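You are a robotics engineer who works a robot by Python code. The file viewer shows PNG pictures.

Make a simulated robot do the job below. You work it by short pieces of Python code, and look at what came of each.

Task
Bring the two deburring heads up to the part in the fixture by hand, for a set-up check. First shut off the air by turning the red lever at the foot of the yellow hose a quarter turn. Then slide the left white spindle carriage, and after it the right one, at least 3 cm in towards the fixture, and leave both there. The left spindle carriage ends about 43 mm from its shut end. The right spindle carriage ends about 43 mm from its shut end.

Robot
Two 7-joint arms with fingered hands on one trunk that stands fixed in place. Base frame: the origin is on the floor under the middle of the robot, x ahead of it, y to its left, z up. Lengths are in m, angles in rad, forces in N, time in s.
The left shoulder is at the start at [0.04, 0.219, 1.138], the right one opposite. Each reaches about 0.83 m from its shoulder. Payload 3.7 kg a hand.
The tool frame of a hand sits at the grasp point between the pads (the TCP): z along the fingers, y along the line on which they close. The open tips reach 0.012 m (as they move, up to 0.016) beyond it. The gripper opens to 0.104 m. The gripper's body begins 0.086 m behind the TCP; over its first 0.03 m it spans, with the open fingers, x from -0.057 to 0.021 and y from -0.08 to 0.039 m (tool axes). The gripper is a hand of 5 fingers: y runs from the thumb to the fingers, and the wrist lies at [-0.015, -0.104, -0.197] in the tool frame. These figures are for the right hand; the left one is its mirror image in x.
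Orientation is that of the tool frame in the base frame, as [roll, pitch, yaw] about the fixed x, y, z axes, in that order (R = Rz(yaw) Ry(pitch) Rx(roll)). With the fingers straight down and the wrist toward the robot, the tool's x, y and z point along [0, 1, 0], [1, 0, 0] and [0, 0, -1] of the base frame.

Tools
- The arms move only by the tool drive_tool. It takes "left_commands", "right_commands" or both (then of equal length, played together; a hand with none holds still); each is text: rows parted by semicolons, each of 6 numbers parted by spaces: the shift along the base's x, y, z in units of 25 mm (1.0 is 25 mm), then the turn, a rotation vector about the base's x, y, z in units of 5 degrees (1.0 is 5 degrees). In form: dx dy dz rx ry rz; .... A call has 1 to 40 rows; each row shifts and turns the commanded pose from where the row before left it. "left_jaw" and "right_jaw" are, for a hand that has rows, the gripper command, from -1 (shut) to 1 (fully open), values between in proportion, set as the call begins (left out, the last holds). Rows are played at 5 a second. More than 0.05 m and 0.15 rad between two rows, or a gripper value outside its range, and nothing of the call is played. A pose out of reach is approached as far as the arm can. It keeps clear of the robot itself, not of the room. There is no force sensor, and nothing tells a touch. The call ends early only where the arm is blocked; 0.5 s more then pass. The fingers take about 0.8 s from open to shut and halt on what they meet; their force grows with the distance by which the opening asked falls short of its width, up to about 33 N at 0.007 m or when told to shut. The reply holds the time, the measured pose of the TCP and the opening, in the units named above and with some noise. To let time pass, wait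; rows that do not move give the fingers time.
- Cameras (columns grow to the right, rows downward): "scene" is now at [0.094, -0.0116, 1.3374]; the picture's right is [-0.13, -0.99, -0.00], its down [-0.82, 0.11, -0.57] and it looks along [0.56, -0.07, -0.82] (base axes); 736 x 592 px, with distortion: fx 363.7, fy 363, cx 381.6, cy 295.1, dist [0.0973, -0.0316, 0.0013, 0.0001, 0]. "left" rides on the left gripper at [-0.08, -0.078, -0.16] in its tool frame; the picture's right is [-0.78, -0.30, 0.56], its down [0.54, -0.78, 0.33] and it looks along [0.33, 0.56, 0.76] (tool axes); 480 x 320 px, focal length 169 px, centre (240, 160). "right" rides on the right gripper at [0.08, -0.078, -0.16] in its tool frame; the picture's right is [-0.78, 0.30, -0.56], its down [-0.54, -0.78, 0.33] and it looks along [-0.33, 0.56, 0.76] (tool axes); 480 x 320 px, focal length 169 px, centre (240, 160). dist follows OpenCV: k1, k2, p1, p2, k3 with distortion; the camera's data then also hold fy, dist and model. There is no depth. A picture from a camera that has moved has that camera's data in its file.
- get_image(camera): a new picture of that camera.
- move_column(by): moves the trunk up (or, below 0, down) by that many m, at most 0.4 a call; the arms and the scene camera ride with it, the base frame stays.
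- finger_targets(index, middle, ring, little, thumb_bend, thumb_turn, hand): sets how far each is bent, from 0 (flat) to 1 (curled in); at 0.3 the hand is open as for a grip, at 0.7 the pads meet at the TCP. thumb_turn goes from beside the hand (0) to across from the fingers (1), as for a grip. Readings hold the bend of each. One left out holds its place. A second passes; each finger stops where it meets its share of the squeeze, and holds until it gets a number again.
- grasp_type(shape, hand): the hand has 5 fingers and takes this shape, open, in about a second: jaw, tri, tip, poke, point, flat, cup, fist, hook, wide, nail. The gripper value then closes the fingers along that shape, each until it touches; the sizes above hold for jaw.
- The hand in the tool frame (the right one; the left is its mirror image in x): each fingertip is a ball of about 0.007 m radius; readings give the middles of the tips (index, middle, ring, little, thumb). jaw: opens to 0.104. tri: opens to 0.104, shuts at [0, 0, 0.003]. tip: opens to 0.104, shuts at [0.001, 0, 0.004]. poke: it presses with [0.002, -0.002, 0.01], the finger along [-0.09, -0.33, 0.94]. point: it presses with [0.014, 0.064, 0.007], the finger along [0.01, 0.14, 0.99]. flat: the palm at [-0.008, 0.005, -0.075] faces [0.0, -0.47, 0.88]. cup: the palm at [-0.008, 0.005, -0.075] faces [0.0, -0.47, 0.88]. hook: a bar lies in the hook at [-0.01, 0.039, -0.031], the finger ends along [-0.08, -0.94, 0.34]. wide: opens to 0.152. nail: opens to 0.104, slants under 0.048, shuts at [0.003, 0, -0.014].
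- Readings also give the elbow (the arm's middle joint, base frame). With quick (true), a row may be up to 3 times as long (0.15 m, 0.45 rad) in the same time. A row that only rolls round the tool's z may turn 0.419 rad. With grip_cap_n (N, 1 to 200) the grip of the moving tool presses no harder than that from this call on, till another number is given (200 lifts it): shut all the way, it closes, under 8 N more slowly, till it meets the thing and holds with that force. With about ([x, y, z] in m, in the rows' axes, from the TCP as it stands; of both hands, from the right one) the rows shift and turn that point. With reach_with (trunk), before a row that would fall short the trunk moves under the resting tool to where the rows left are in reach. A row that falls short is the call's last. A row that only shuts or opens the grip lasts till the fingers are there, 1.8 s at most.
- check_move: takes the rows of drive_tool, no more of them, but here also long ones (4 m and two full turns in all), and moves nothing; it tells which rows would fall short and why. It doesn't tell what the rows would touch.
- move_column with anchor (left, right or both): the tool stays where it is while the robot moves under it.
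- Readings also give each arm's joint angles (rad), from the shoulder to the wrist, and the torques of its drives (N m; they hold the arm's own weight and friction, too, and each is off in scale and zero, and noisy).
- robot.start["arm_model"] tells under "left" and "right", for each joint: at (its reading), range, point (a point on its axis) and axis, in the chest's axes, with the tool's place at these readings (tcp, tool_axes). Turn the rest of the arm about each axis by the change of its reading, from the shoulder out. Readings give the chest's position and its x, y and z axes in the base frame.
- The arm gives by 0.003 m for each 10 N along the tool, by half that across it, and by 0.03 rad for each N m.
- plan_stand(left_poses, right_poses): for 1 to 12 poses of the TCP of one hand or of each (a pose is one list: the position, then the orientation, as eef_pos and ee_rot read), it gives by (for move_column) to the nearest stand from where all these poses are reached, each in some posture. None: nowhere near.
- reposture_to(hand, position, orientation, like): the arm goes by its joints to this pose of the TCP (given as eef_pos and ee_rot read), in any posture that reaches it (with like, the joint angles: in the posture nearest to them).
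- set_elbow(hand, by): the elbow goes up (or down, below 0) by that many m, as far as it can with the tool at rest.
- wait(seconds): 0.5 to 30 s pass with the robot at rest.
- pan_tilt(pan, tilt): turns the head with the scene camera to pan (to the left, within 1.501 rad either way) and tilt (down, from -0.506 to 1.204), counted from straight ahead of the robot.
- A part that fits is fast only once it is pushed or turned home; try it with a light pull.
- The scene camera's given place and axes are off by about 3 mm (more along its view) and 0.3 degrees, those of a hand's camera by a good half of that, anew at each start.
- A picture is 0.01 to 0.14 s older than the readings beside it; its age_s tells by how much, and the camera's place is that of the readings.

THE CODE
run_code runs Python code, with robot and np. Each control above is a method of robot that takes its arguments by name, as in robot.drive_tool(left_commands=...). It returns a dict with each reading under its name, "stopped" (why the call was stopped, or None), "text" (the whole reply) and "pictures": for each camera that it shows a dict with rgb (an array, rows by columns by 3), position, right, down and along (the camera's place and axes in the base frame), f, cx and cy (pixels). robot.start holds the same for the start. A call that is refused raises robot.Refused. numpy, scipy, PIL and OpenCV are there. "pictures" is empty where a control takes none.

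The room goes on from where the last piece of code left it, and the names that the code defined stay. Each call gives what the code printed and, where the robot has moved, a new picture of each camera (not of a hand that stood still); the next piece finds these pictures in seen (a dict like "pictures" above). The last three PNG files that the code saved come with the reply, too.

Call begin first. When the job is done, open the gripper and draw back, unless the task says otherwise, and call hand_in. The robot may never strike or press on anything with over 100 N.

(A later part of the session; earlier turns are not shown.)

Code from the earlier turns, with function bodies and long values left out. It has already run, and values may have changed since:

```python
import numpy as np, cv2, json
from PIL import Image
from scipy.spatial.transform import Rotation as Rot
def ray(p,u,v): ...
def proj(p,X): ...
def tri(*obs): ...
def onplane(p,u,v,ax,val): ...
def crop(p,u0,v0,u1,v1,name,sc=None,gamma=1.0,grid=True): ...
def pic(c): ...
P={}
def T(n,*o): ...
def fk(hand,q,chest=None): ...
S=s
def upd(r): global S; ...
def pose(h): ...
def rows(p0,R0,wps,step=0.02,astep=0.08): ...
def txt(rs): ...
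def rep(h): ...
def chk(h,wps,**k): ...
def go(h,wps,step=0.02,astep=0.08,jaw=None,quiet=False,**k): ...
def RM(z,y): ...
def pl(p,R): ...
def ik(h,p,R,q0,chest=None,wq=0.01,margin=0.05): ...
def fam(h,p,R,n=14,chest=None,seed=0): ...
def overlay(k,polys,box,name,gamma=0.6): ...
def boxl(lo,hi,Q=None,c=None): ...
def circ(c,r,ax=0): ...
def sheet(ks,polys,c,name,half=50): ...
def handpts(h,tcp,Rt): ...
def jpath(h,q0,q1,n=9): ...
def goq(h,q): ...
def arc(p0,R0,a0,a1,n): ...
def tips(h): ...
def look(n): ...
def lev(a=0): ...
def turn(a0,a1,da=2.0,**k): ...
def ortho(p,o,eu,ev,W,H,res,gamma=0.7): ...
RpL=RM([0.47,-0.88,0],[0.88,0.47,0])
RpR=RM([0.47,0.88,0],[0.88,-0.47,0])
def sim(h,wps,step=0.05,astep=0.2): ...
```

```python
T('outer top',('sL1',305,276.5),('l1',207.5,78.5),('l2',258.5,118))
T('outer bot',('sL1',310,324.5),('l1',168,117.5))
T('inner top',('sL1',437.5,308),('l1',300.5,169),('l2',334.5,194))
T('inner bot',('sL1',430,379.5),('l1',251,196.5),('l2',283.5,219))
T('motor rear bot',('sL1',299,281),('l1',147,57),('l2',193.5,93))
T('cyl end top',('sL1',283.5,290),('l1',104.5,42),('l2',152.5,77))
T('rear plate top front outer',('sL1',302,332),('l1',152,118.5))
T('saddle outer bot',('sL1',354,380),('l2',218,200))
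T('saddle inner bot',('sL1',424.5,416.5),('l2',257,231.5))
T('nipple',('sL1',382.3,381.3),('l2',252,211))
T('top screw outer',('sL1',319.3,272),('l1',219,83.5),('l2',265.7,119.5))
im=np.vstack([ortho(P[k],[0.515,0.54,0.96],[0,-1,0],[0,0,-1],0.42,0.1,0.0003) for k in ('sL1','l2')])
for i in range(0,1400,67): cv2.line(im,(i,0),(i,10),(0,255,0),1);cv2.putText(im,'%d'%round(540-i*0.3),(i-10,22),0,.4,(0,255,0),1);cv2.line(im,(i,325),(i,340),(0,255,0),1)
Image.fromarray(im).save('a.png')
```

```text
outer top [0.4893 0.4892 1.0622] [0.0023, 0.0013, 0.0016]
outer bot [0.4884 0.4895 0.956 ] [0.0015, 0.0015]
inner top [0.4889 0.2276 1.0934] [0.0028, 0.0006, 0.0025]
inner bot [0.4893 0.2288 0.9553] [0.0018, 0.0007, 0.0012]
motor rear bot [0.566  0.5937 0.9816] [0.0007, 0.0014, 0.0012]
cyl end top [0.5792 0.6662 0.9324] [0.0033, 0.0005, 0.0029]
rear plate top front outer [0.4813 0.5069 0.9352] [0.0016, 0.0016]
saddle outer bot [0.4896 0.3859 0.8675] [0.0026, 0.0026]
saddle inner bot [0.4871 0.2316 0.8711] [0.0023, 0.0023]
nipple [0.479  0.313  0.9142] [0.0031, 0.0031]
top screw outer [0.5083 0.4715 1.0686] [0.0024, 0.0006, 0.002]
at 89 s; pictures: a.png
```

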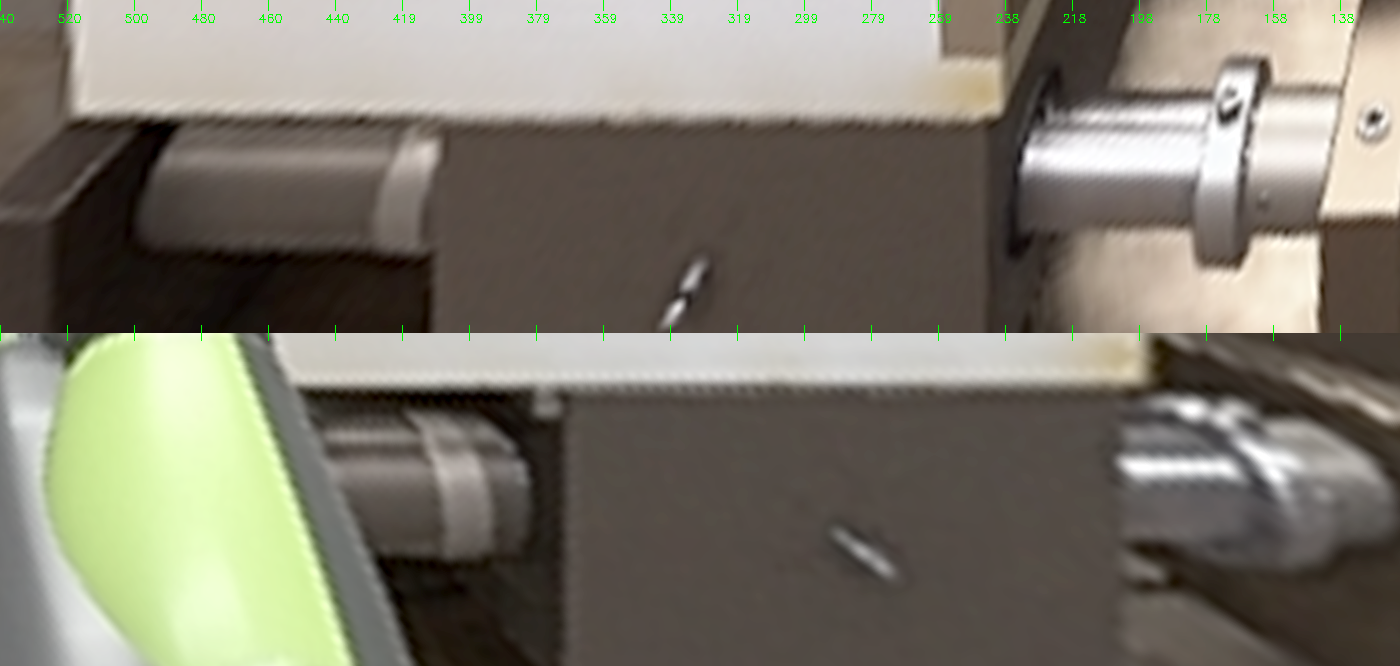

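```python
chk('left',[([0.36,0.45,1.022],RpL),([0.449,0.447,1.022],RpL),([0.449,0.37,1.022],RpL)])
go('left',[([0.36,0.45,1.022],RpL),([0.449,0.447,1.022],RpL)],step=0.012)
upd(robot.wait(seconds=0.5));print(tips('left'))
def shift(p0,p1,o,eu,ev,W,H,rng=(-0.01,0.06),sg=-1,res=0.0005):
    # travel along sg*y of a plane patch
    o=np.array(o,float)
    a=cv2.cvtColor(ortho(p0,o,eu,ev,W,H,res),cv2.COLOR_RGB2GRAY).astype(np.float32)
    eu=np.array(eu,float);ev=np.array(ev,float);m=0.004
    b=cv2.cvtColor(ortho(p1,o+eu*rng[0]-ev*m,eu,ev,W+rng[1]-rng[0],H+2*m,res),cv2.COLOR_RGB2GRAY).astype(np.float32)
    hp=lambda x:cv2.GaussianBlur(x,(0,0),1.5)-cv2.GaussianBlur(x,(0,0),8)
    c=cv2.matchTemplate(hp(b),hp(a),cv2.TM_CCOEFF_NORMED);j,i=np.unravel_index(c.argmax(),c.shape)
    d=0
    if 0<i<c.shape[1]-1: d=0.5*(c[j,i-1]-c[j,i+1])/(c[j,i-1]-2*c[j,i]+c[j,i+1])
    return round(1000*((i+d)*res+rng[0]),1),round(1000*(j*res-m),1),round(float(c.max()),2)
def measL(p):
    print('sticker',shift(P['sL1'],p,[0.488,0.42,1.065],[0,-1,0],[0,0,-1],0.13,0.07),
      'top screws',shift(P['sL1'],p,[0.495,0.335,1.0925],[0,-1,0],[1,0,0],0.09,0.035),
      'static',shift(P['sL1'],p,[0.475,0.145,0.937],[0,-1,0],[1,0,0],0.04,0.06,rng=(-0.006,0.006)))
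P['sL2']=pic('scene');measL(P['sL2'])
crop(P['sL2'],200,200,736,470,'a.png',gamma=0.7)
```

```text
every row is in reach
left fingertips at the last pose, as now bent (base frame): [[0.523, 0.436, 1.034], [0.534, 0.436, 1.011], [0.525, 0.437, 0.989], [0.5, 0.437, 0.967], [0.477, 0.438, 1.063]]
left pos [0.4493, 0.4451, 1.0189] rot [1.909, 1.567, 0.829] w 0.0959 q [2.66, 2.122, -2.559, 1.679, 2.555, -0.635, 0.131] tau [2.81, -10.93, 8.16, 3.0, 0.51, 0.35, 0.08] elbow [-0.0187, 0.496, 0.9903] chest z 1.1371 stopped None
[[0.523  0.5117 1.0322]
 [0.5338 0.5126 1.0081]
 [0.5245 0.5131 0.9874]
 [0.4995 0.5131 0.9642]
 [0.4768 0.5123 1.0604]]
sticker (np.float64(0.0), np.float64(0.0), 0.99) top screws (np.float64(-0.0), np.float64(0.0), 0.95) static (np.float64(-0.0), np.float64(0.0), 0.95)
at 93 s; pictures: scene, left, a.png
```

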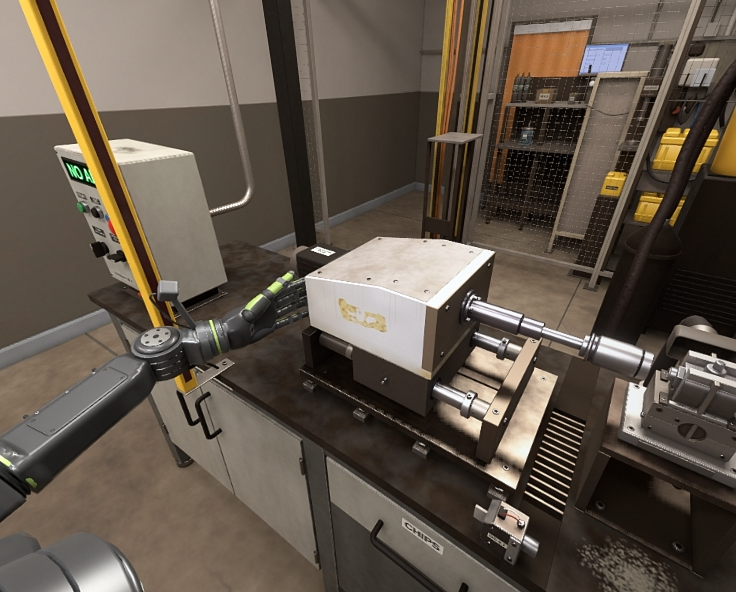

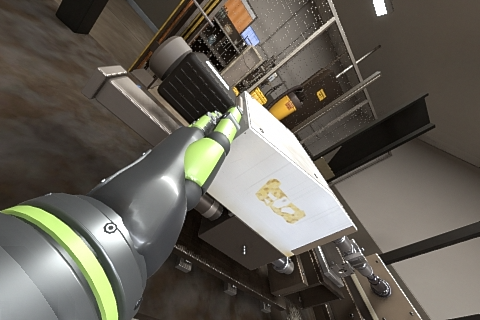

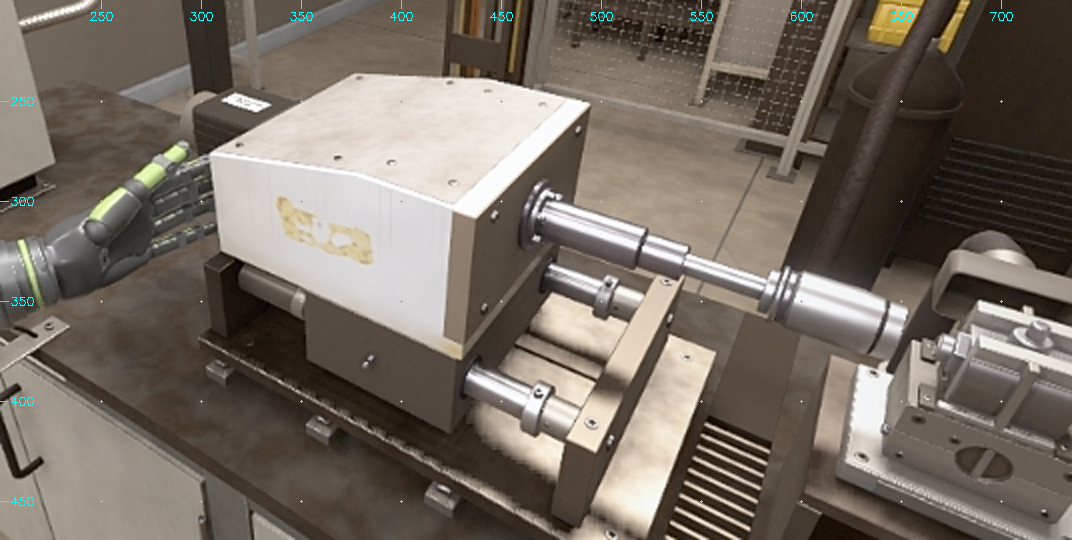

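```python
def push(h,dy,step=0.002):
    n=int(np.ceil(abs(dy)/step));r=upd(robot.drive_tool(**{h+'_commands':txt([[0,dy/n/0.025,0,0,0,0]]*n)}))
    print(h,S[h+'_eef_pos'],'tau',S[h+'_joint torques'],'bend',S[h+'_bend'],'tipy',tips(h)[:,1],S['stopped'])
for d in (0.012,0.006,0.006,0.006):
    push('left',-d);p=pic('scene');measL(p)
crop(p,200,200,736,470,'a.png',gamma=0.7)
```

```text
left [0.4504, 0.4341, 1.0206] tau [2.45, -10.47, 8.03, 3.33, 0.47, 0.39, 0.03] bend [0.0, 0.0, 0.0, 0.0, 0.7, 0.0] tipy [0.5003 0.5012 0.5017 0.5017 0.5008] None
sticker (np.float64(0.1), np.float64(0.0), 0.99) top screws (np.float64(-0.0), np.float64(0.0), 0.95) static (np.float64(-0.1), np.float64(0.0), 0.95)
left [0.4484, 0.4276, 1.0209] tau [2.24, -9.64, 8.05, 3.73, 0.38, 0.28, 0.03] bend [0.0, 0.0, 0.0, 0.0, 0.7, 0.0] tipy [0.4951 0.4953 0.4953 0.4953 0.4945] None
sticker (np.float64(0.0), np.float64(0.0), 0.99) top screws (np.float64(-0.2), np.float64(0.5), 0.94) static (np.float64(-0.1), np.float64(0.0), 0.95)
left [0.4504, 0.4254, 1.0215] tau [1.92, -11.09, 6.59, 5.85, 0.51, -0.28, 0.06] bend [0.0, 0.0, 0.0, 0.0, 0.7, 0.0] tipy [0.4937 0.4946 0.4946 0.4938 0.4924] None
sticker (np.float64(0.2), np.float64(0.0), 0.98) top screws (np.float64(0.0), np.float64(0.0), 0.91) static (np.float64(-0.1), np.float64(0.0), 0.94)
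left [0.4502, 0.4231, 1.0219] tau [1.98, -11.18, 4.93, 8.7, 0.77, -1.51, -0.05] bend [0.0, 0.0, 0.0, 0.0, 0.7, 0.0] tipy [0.4937 0.4947 0.4937 0.4951 0.4905] None
sticker (np.float64(0.2), np.float64(0.0), 0.98) top screws (np.float64(0.0), np.float64(0.0), 0.93) static (np.float64(-0.1), np.float64(0.0), 0.94)
at 97 s; pictures: scene, left, a.png
```

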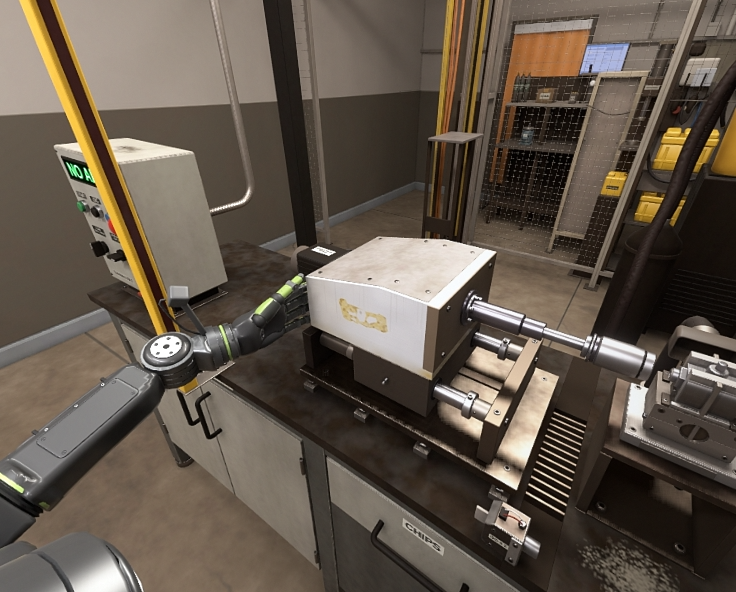

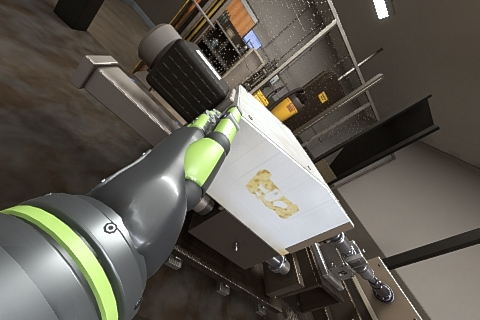

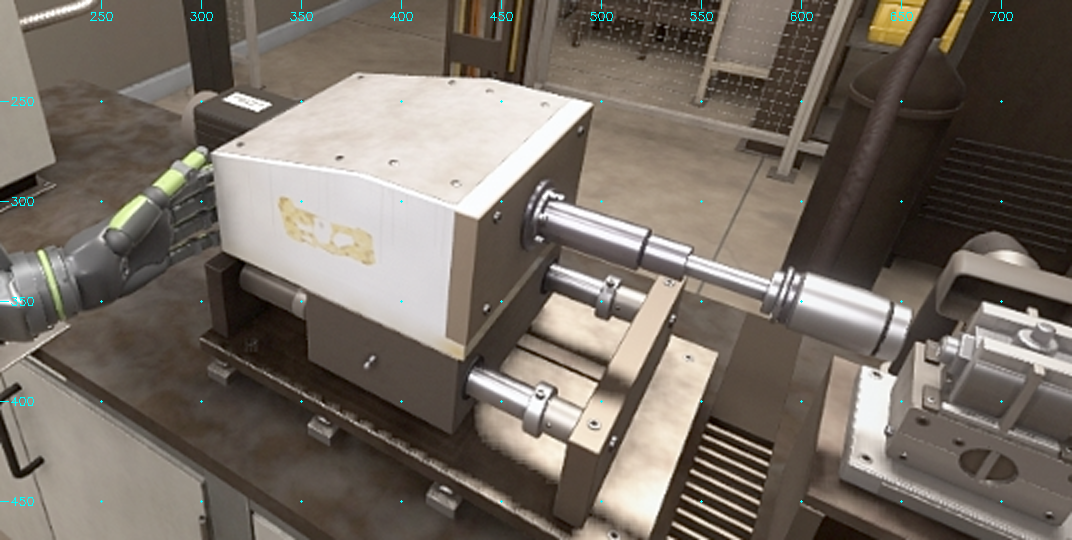

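```python
def trL(p): return shift(P['sL1'],p,[0.488,0.42,1.065],[0,-1,0],[0,0,-1],0.13,0.07)[0]
for i in range(5):
    push('left',-0.005);p=pic('scene');measL(p)
    if S['left_joint torques'][3]>21 or trL(p)>12: break
crop(p,200,200,736,470,'a.png',gamma=0.7)
```

```text
left [0.4508, 0.4218, 1.0223] tau [1.35, -11.33, 2.7, 11.6, 0.92, -2.24, 0.04] bend [0.0, 0.0, 0.0, 0.0, 0.7, 0.0] tipy [0.4936 0.4943 0.493  0.4942 0.4896] None
sticker (np.float64(0.0), np.float64(0.0), 0.99) top screws (np.float64(0.1), np.float64(0.0), 0.89) static (np.float64(-0.0), np.float64(0.0), 0.94)
left [0.452, 0.4194, 1.021] tau [2.33, -10.6, 1.27, 13.0, 1.23, -2.97, -0.01] bend [0.0, 0.0, 0.0, 0.0, 0.7, 0.0] tipy [0.4906 0.4906 0.4908 0.4901 0.4871] None
sticker (np.float64(3.7), np.float64(0.0), 0.98) top screws (np.float64(3.8), np.float64(0.0), 0.91) static (np.float64(-0.0), np.float64(0.0), 0.94)
left [0.4494, 0.4124, 1.0208] tau [2.13, -10.31, 0.82, 12.93, 1.29, -2.84, -0.01] bend [0.0, 0.0, 0.0, 0.01, 0.7, 0.0] tipy [0.4834 0.4829 0.4831 0.4821 0.4802] None
sticker (np.float64(10.3), np.float64(0.0), 0.98) top screws (np.float64(10.3), np.float64(0.0), 0.88) static (np.float64(0.1), np.float64(0.0), 0.94)
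left [0.4503, 0.4078, 1.0205] tau [1.56, -10.47, 1.18, 13.6, 1.4, -2.6, 0.1] bend [0.0, 0.0, 0.0, 0.0, 0.7, 0.0] tipy [0.4791 0.4796 0.479  0.4785 0.4755] None
sticker (np.float64(15.9), np.float64(0.0), 0.98) top screws (np.float64(16.1), np.float64(0.0), 0.91) static (np.float64(0.1), np.float64(0.0), 0.93)
at 102 s; pictures: scene, left, a.png
```

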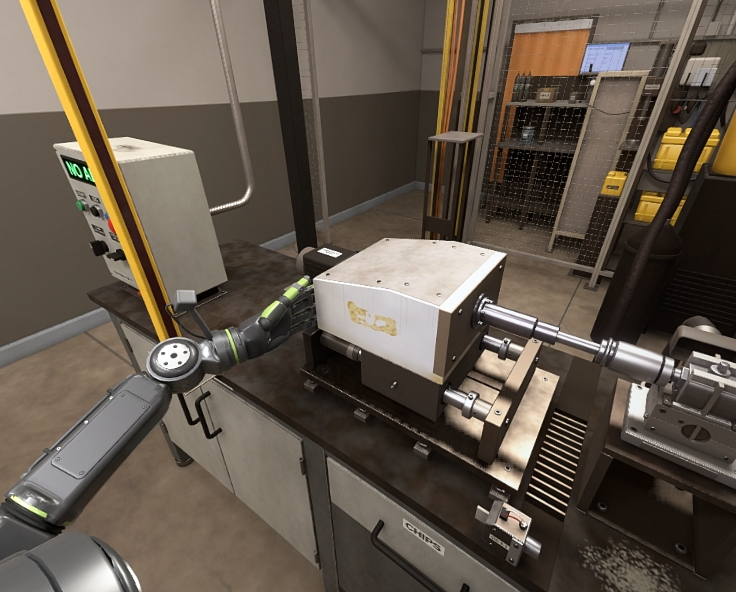

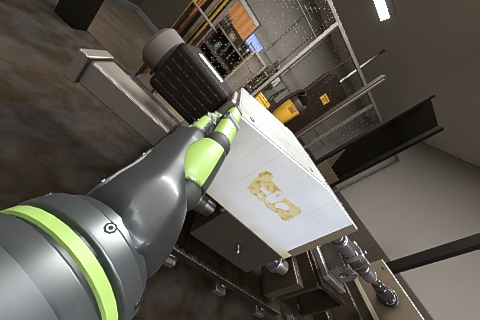

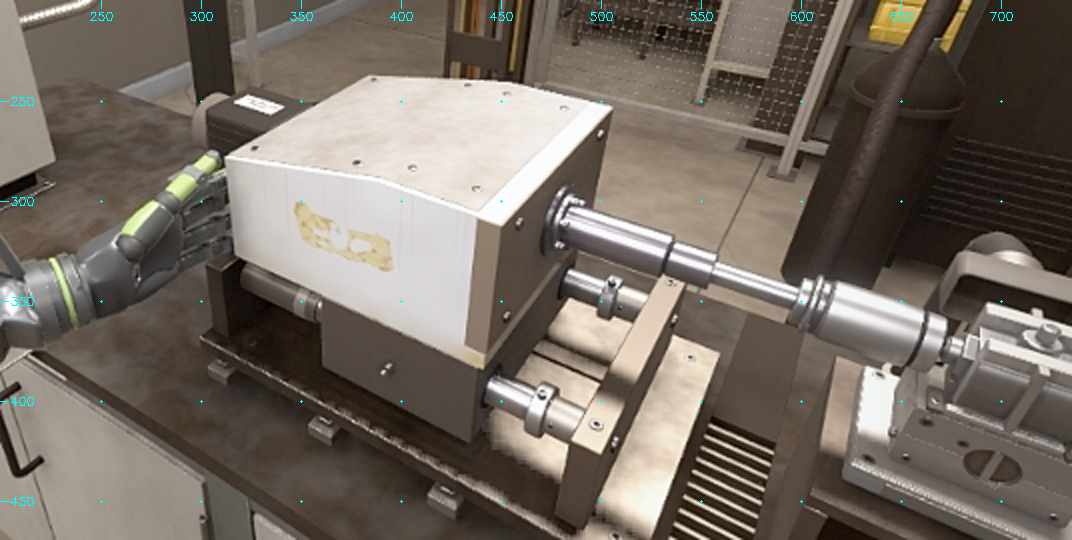

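```python
for i in range(3):
    push('left',-0.0047);p=pic('scene');measL(p)
    if S['left_joint torques'][3]>19: break
upd(robot.pan_tilt(pan=-0.15,tilt=0.6));P['sC1']=pic('scene')
crop(P['sC1'],300,250,440,350,'a.png',gamma=0.9)
crop(P['sC0'],300,250,440,350,'b.png',gamma=0.9)
```

```text
left [0.4501, 0.403, 1.0212] tau [1.96, -10.6, 0.41, 12.93, 1.32, -2.25, 0.08] bend [0.0, 0.0, 0.0, 0.0, 0.7, 0.0] tipy [0.475  0.4758 0.4748 0.4761 0.4708] None
sticker (np.float64(17.6), np.float64(0.0), 0.98) top screws (np.float64(17.7), np.float64(0.0), 0.88) static (np.float64(-0.2), np.float64(0.0), 0.93)
left [0.4511, 0.3987, 1.0215] tau [2.84, -9.56, 0.04, 12.12, 1.45, -2.27, -0.06] bend [0.0, 0.01, 0.01, 0.01, 0.7, 0.0] tipy [0.4686 0.4686 0.4687 0.4686 0.4665] None
sticker (np.float64(25.3), np.float64(0.0), 0.98) top screws (np.float64(25.1), np.float64(0.0), 0.89) static (np.float64(-0.0), np.float64(0.0), 0.94)
left [0.4511, 0.3956, 1.0217] tau [2.26, -9.48, -0.63, 13.73, 1.71, -2.39, -0.02] bend [0.0, 0.01, 0.0, 0.01, 0.7, 0.0] tipy [0.4656 0.4657 0.4658 0.4657 0.4634] None
sticker (np.float64(28.1), np.float64(0.0), 0.98) top screws (np.float64(28.1), np.float64(0.0), 0.89) static (np.float64(-0.1), np.float64(0.0), 0.93)
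at 107 s; pictures: scene, left, a.png, b.png
```

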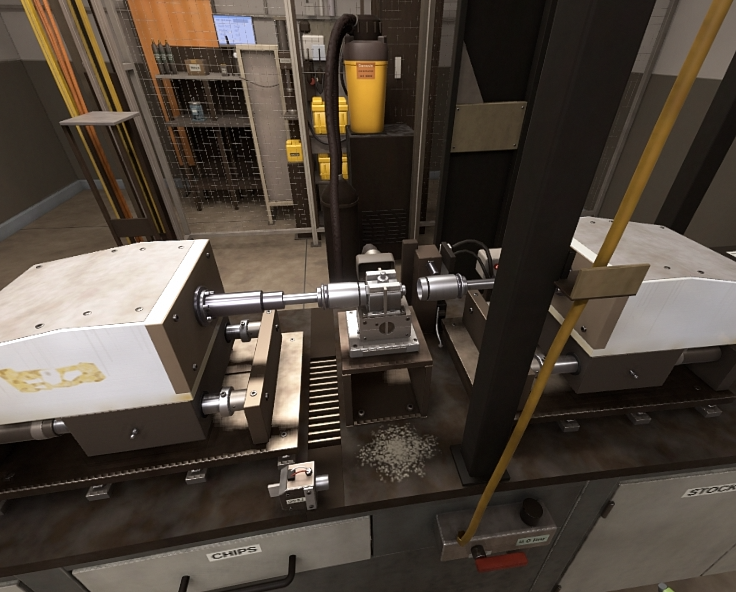

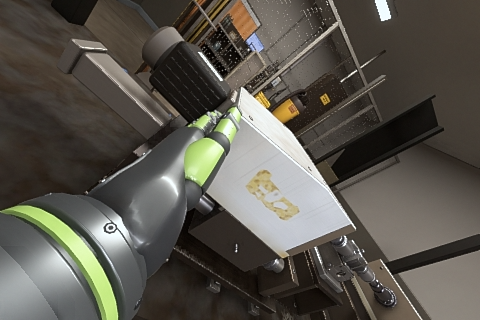

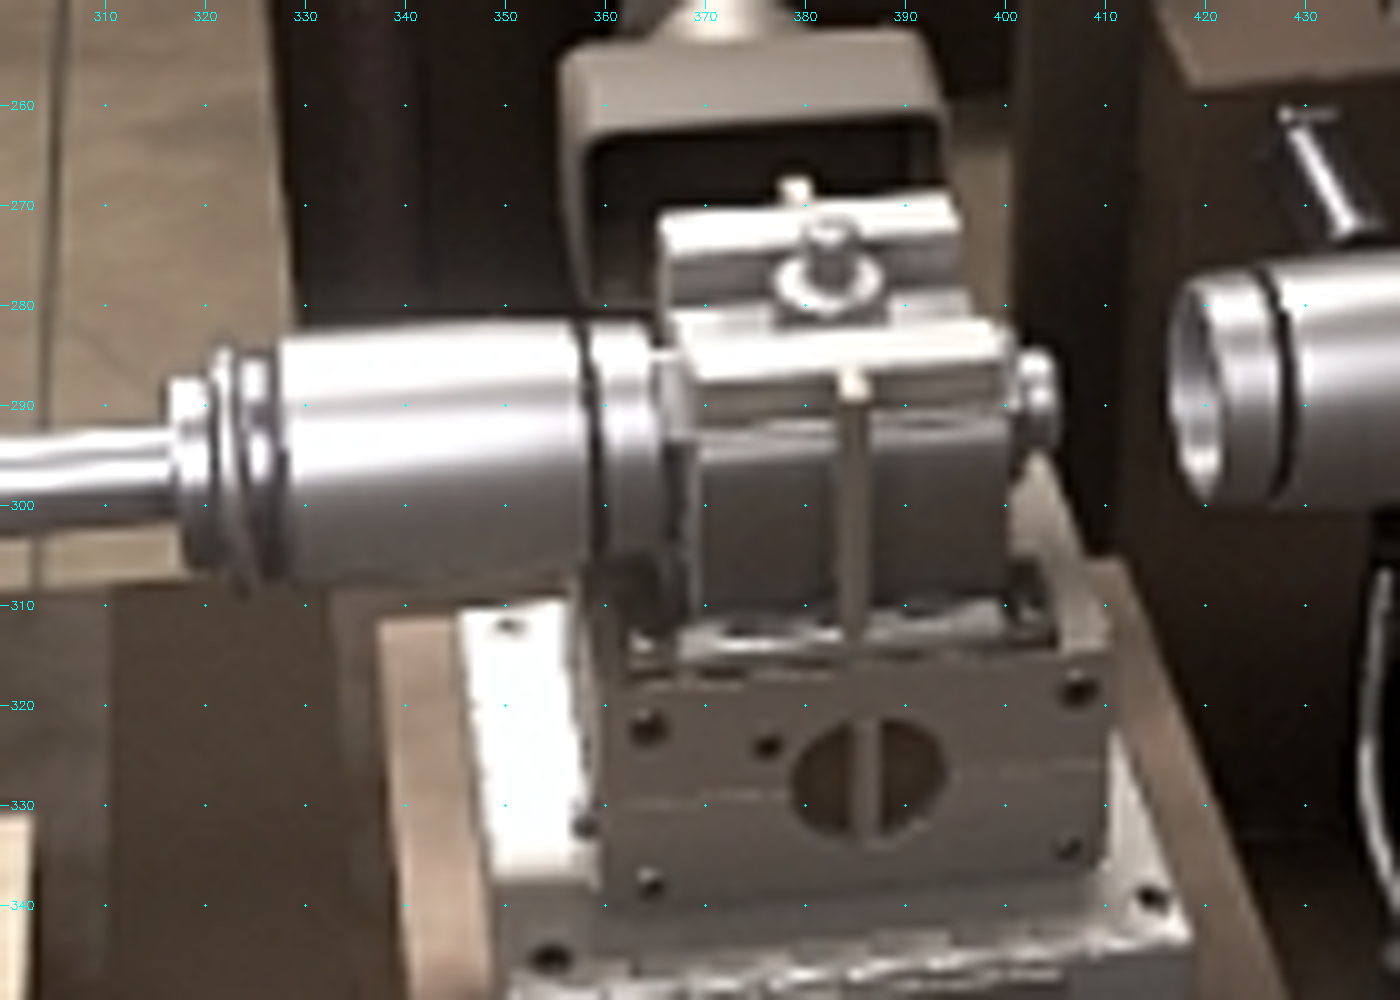

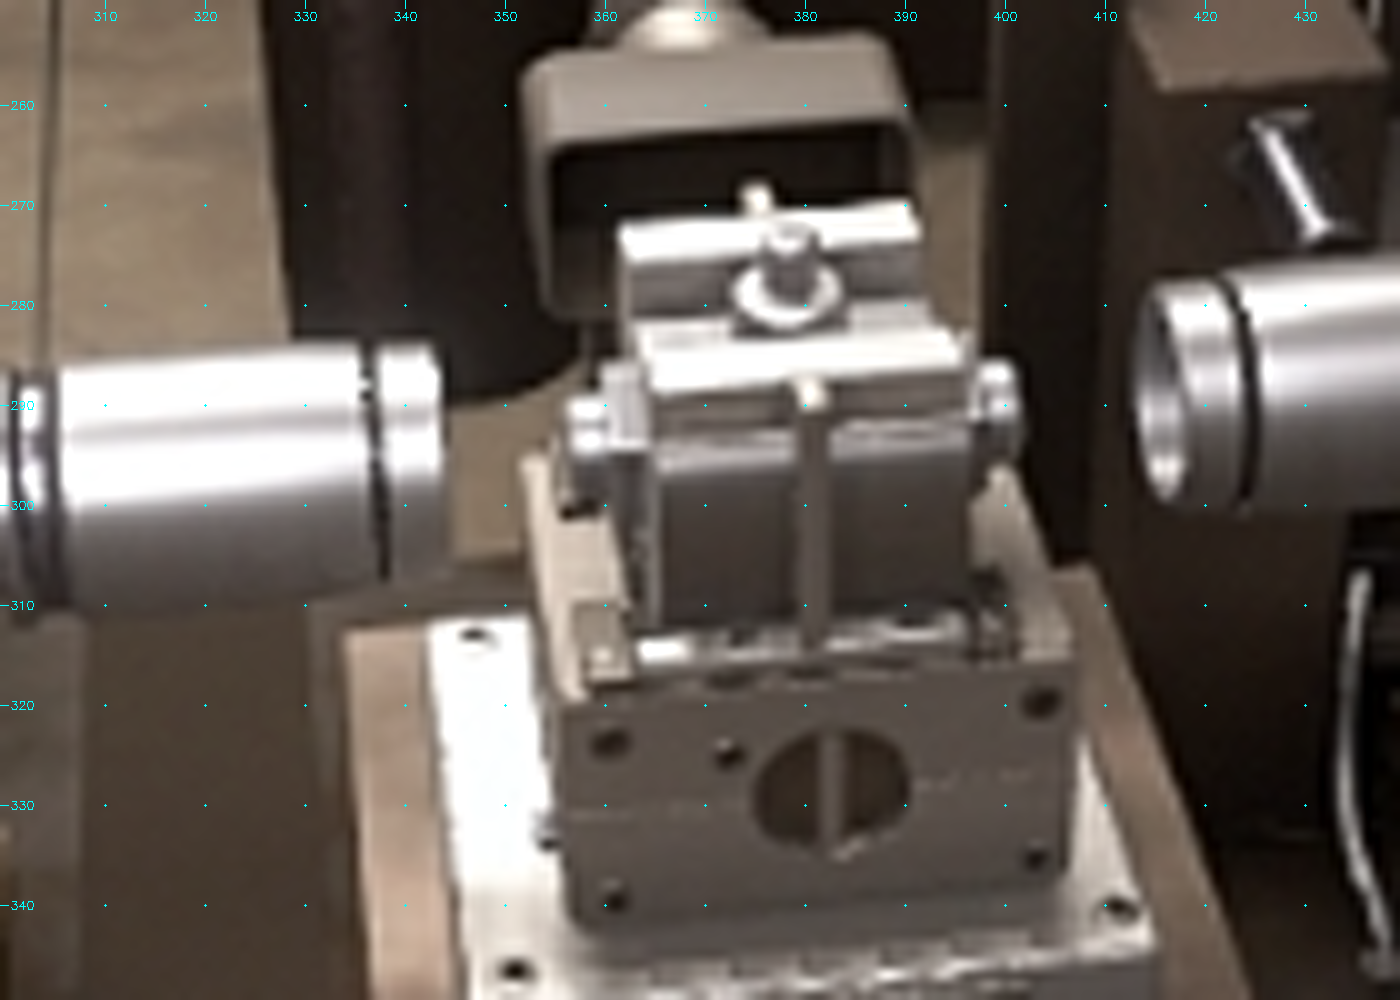

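```python
upd(robot.pan_tilt(pan=0.25,tilt=0.58))
p=pic('scene');measL(p)
for i in range(4):
    push('left',-0.0025,0.001);p=pic('scene');measL(p)
    if S['left_joint torques'][3]>17: break
u,v=proj(p,[0.604,-0.07,1.03])[0].astype(int)
crop(p,u-80,v-50,u+60,v+50,'a.png',gamma=0.9)
```

```text
sticker (np.float64(29.0), np.float64(0.0), 0.98) top screws (np.float64(28.9), np.float64(0.0), 0.92) static (np.float64(1.0), np.float64(0.0), 0.95)
left [0.4505, 0.3928, 1.0218] tau [2.29, -10.47, -1.12, 13.89, 1.66, -2.43, 0.08] bend [0.0, 0.0, 0.0, 0.0, 0.7, 0.0] tipy [0.4645 0.465  0.4633 0.4637 0.4608] None
sticker (np.float64(28.9), np.float64(0.0), 0.98) top screws (np.float64(29.0), np.float64(0.0), 0.86) static (np.float64(1.0), np.float64(0.0), 0.94)
left [0.4508, 0.3942, 1.0207] tau [1.41, -9.83, -3.42, 16.03, 1.88, -3.41, -0.2] bend [0.0, 0.0, 0.0, 0.0, 0.7, 0.0] tipy [0.4657 0.466  0.465  0.4636 0.4625] None
sticker (np.float64(29.3), np.float64(0.0), 0.98) top screws (np.float64(29.2), np.float64(0.0), 0.91) static (np.float64(1.1), np.float64(0.0), 0.94)
left [0.4502, 0.3899, 1.0223] tau [2.48, -9.73, -2.86, 15.19, 2.17, -2.64, 0.37] bend [0.0, 0.0, 0.0, 0.0, 0.7, 0.0] tipy [0.4651 0.4656 0.4644 0.4644 0.4578] None
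sticker (np.float64(29.7), np.float64(0.0), 0.98) top screws (np.float64(29.7), np.float64(0.0), 0.9) static (np.float64(1.5), np.float64(0.0), 0.95)
left [0.4508, 0.3906, 1.0206] tau [2.32, -9.22, -3.88, 17.51, 2.41, -3.31, 0.2] bend [0.0, 0.0, 0.0, 0.0, 0.7, 0.0] tipy [0.4644 0.4641 0.4632 0.4636 0.4585] None
sticker (np.float64(29.5), np.float64(0.0), 0.98) top screws (np.float64(29.7), np.float64(0.0), 0.89) static (np.float64(1.1), np.float64(0.0), 0.95)
at 113 s; pictures: scene, left, a.png
```

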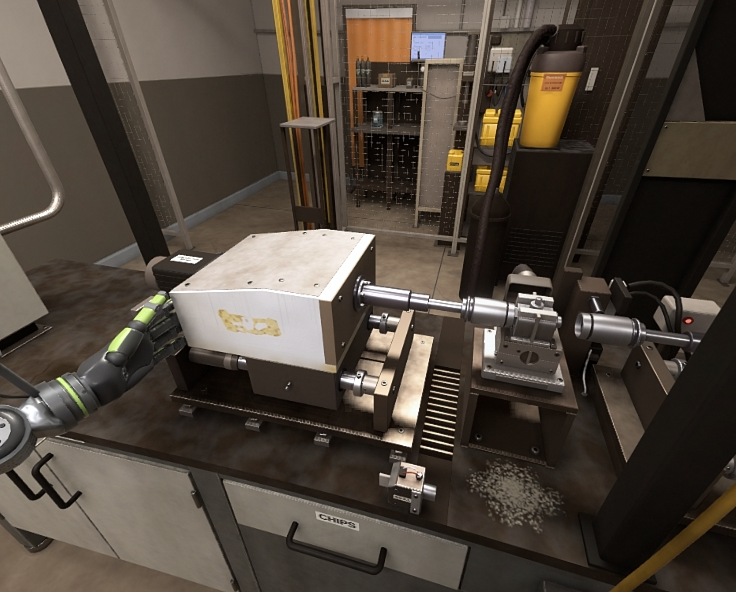

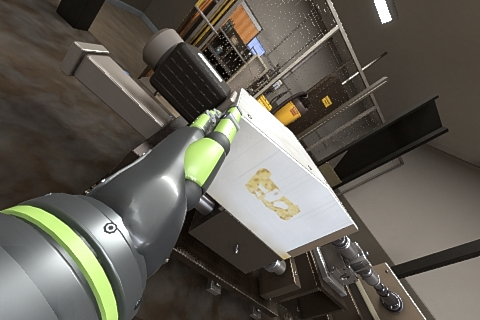

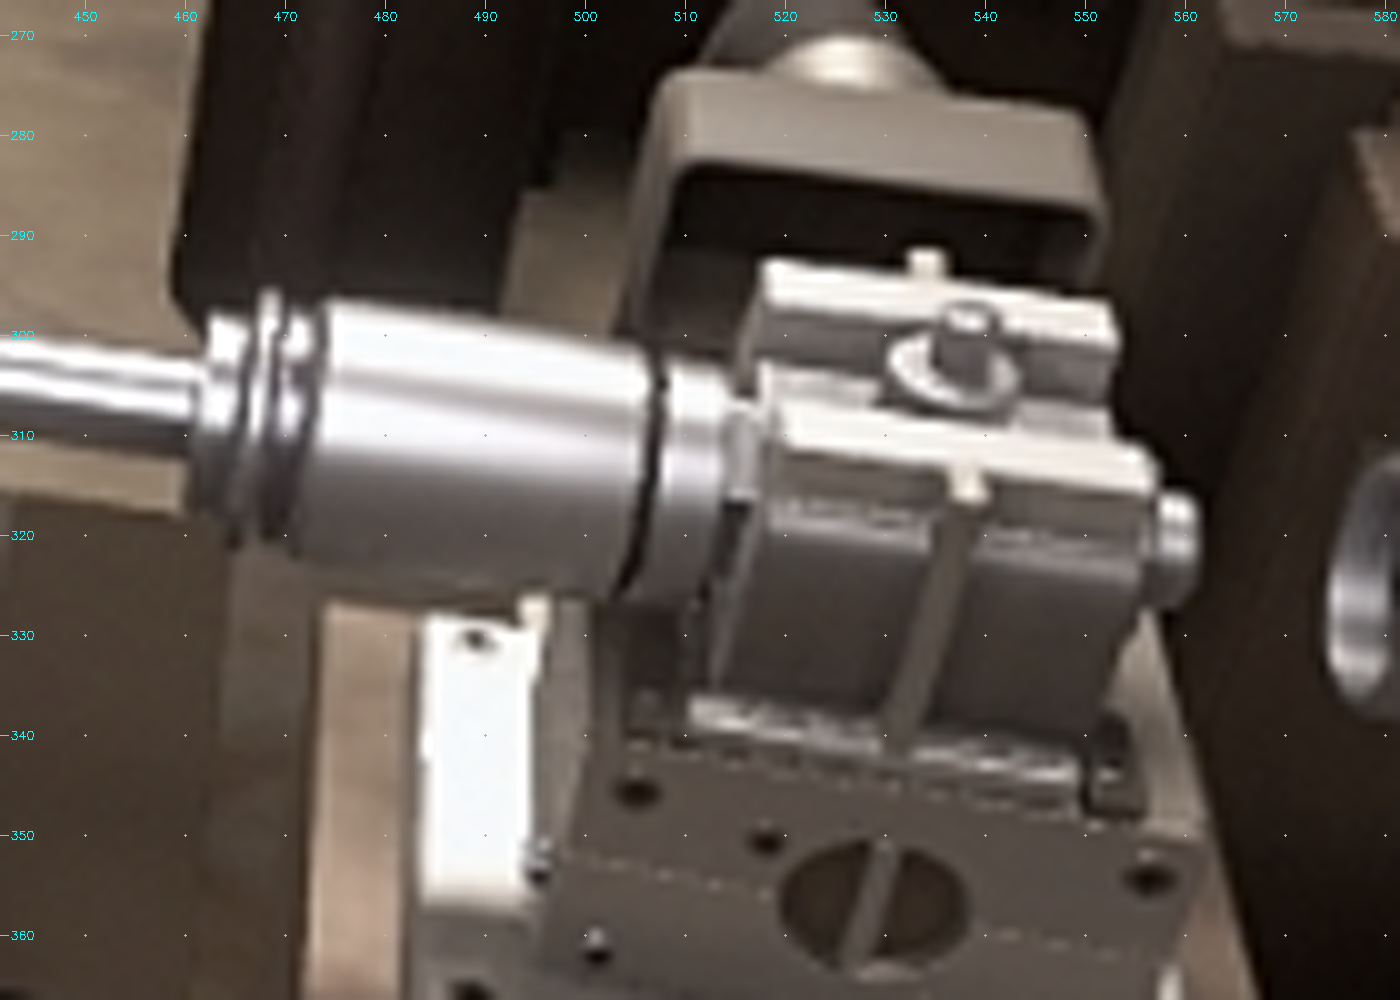

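```python
push('left',0.03,0.004)
upd(robot.wait(seconds=0.5))
p=pic('scene');measL(p);P['sL3']=p
crop(p,150,220,450,450,'a.png',gamma=0.6)
upd(robot.pan_tilt(pan=0.6,tilt=0.55));p=pic('scene');measL(p)
upd(robot.pan_tilt(pan=-0.6,tilt=0.55));P['sC2']=pic('scene')
u,v=proj(P['sC2'],[0.604,-0.07,1.03])[0].astype(int)
crop(P['sC2'],u-70,v-50,u+70,v+50,'b.png',gamma=0.9)
```

```text
left [0.4487, 0.4013, 1.0215] tau [2.54, -10.05, 6.44, 4.27, 0.48, 0.32, 0.0] bend [0.03, 0.0, 0.01, 0.02, 0.7, 0.0] tipy [0.465  0.4697 0.4649 0.4687 0.4683] None
sticker (np.float64(30.9), np.float64(0.0), 0.98) top screws (np.float64(30.9), np.float64(0.0), 0.91) static (np.float64(1.1), np.float64(0.0), 0.94)
sticker (np.float64(29.8), np.float64(0.0), 0.98) top screws (np.float64(29.9), np.float64(0.0), 0.91) static (np.float64(-0.0), np.float64(0.0), 0.95)
at 118 s; pictures: scene, left, a.png, b.png
```

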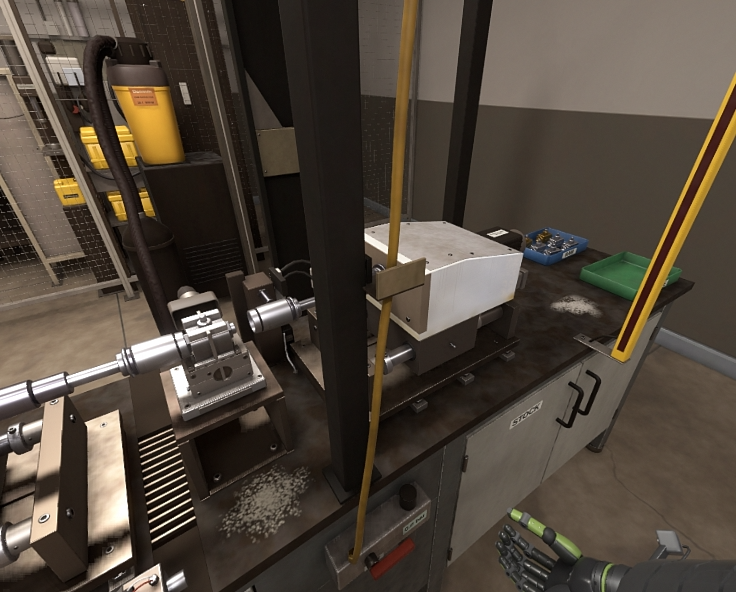

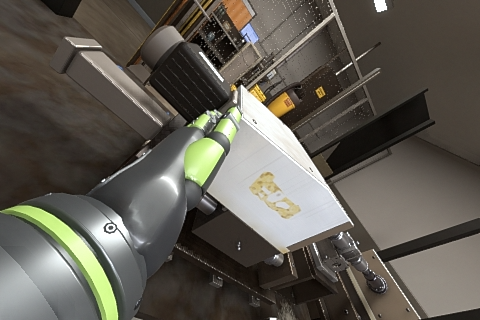

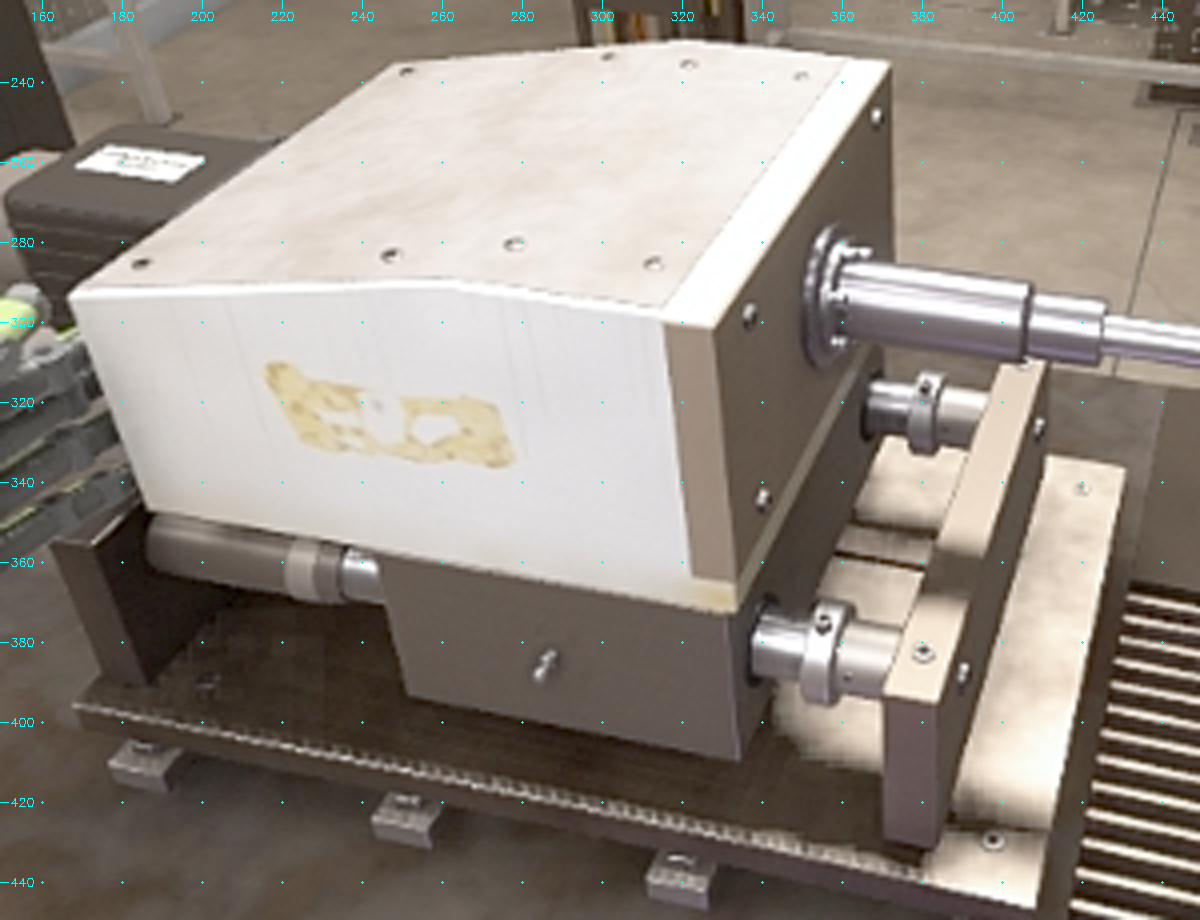

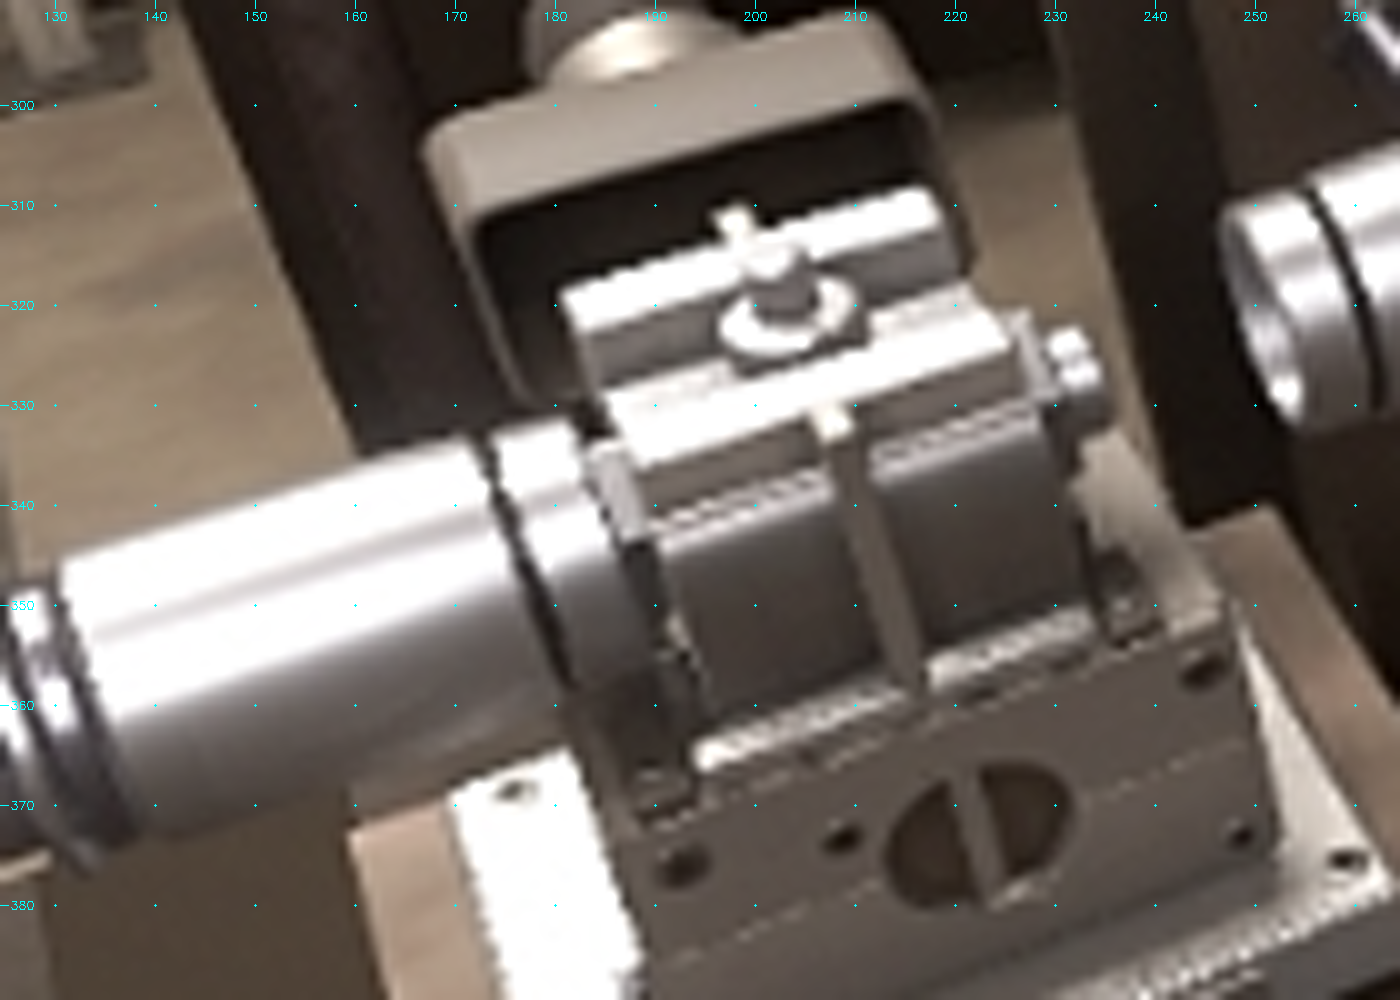

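```python
p=P['sL3']
print('rod axis', T('x',('sC0',219,394),('sL1',469,396),('s0',226.7,235.7),('l0',267,262)))
def rodview(p,x0,y0,W,name,polys=[]):
    im=ortho(p,[x0,y0,0.95],[0,-1,0],[0,0,-1],W,0.09,W/1400,gamma=0.6)
    for y in np.arange(np.floor(y0*100)/100,y0-W,-0.01):
        i=int((y0-y)/W*1400);cv2.line(im,(i,0),(i,12),(0,255,0),1);cv2.putText(im,'%d'%round(y*1000),(i-10,24),0,.35,(0,255,0),1)
    return im
pol=[circ([0.522,y,0.908],0.0205,1) for y in (0.388,0.40,0.485)]+[circ([0.522,y,0.908],0.0245,1) for y in (0.174,0.162)]+boxl([0.488,0.199,0.87],[0.72,0.356,0.955])
overlay('sL3',pol,(170,330,400,430),'a.png')
overlay('l2',pol,(190,150,310,250),'b.png')
```

```text
x [0.5248 0.1736 0.9193] [0.0025, 0.0005, 0.0018, 0.0004]
rod axis [0.5248 0.1736 0.9193]
at 118 s; pictures: a.png, b.png
```

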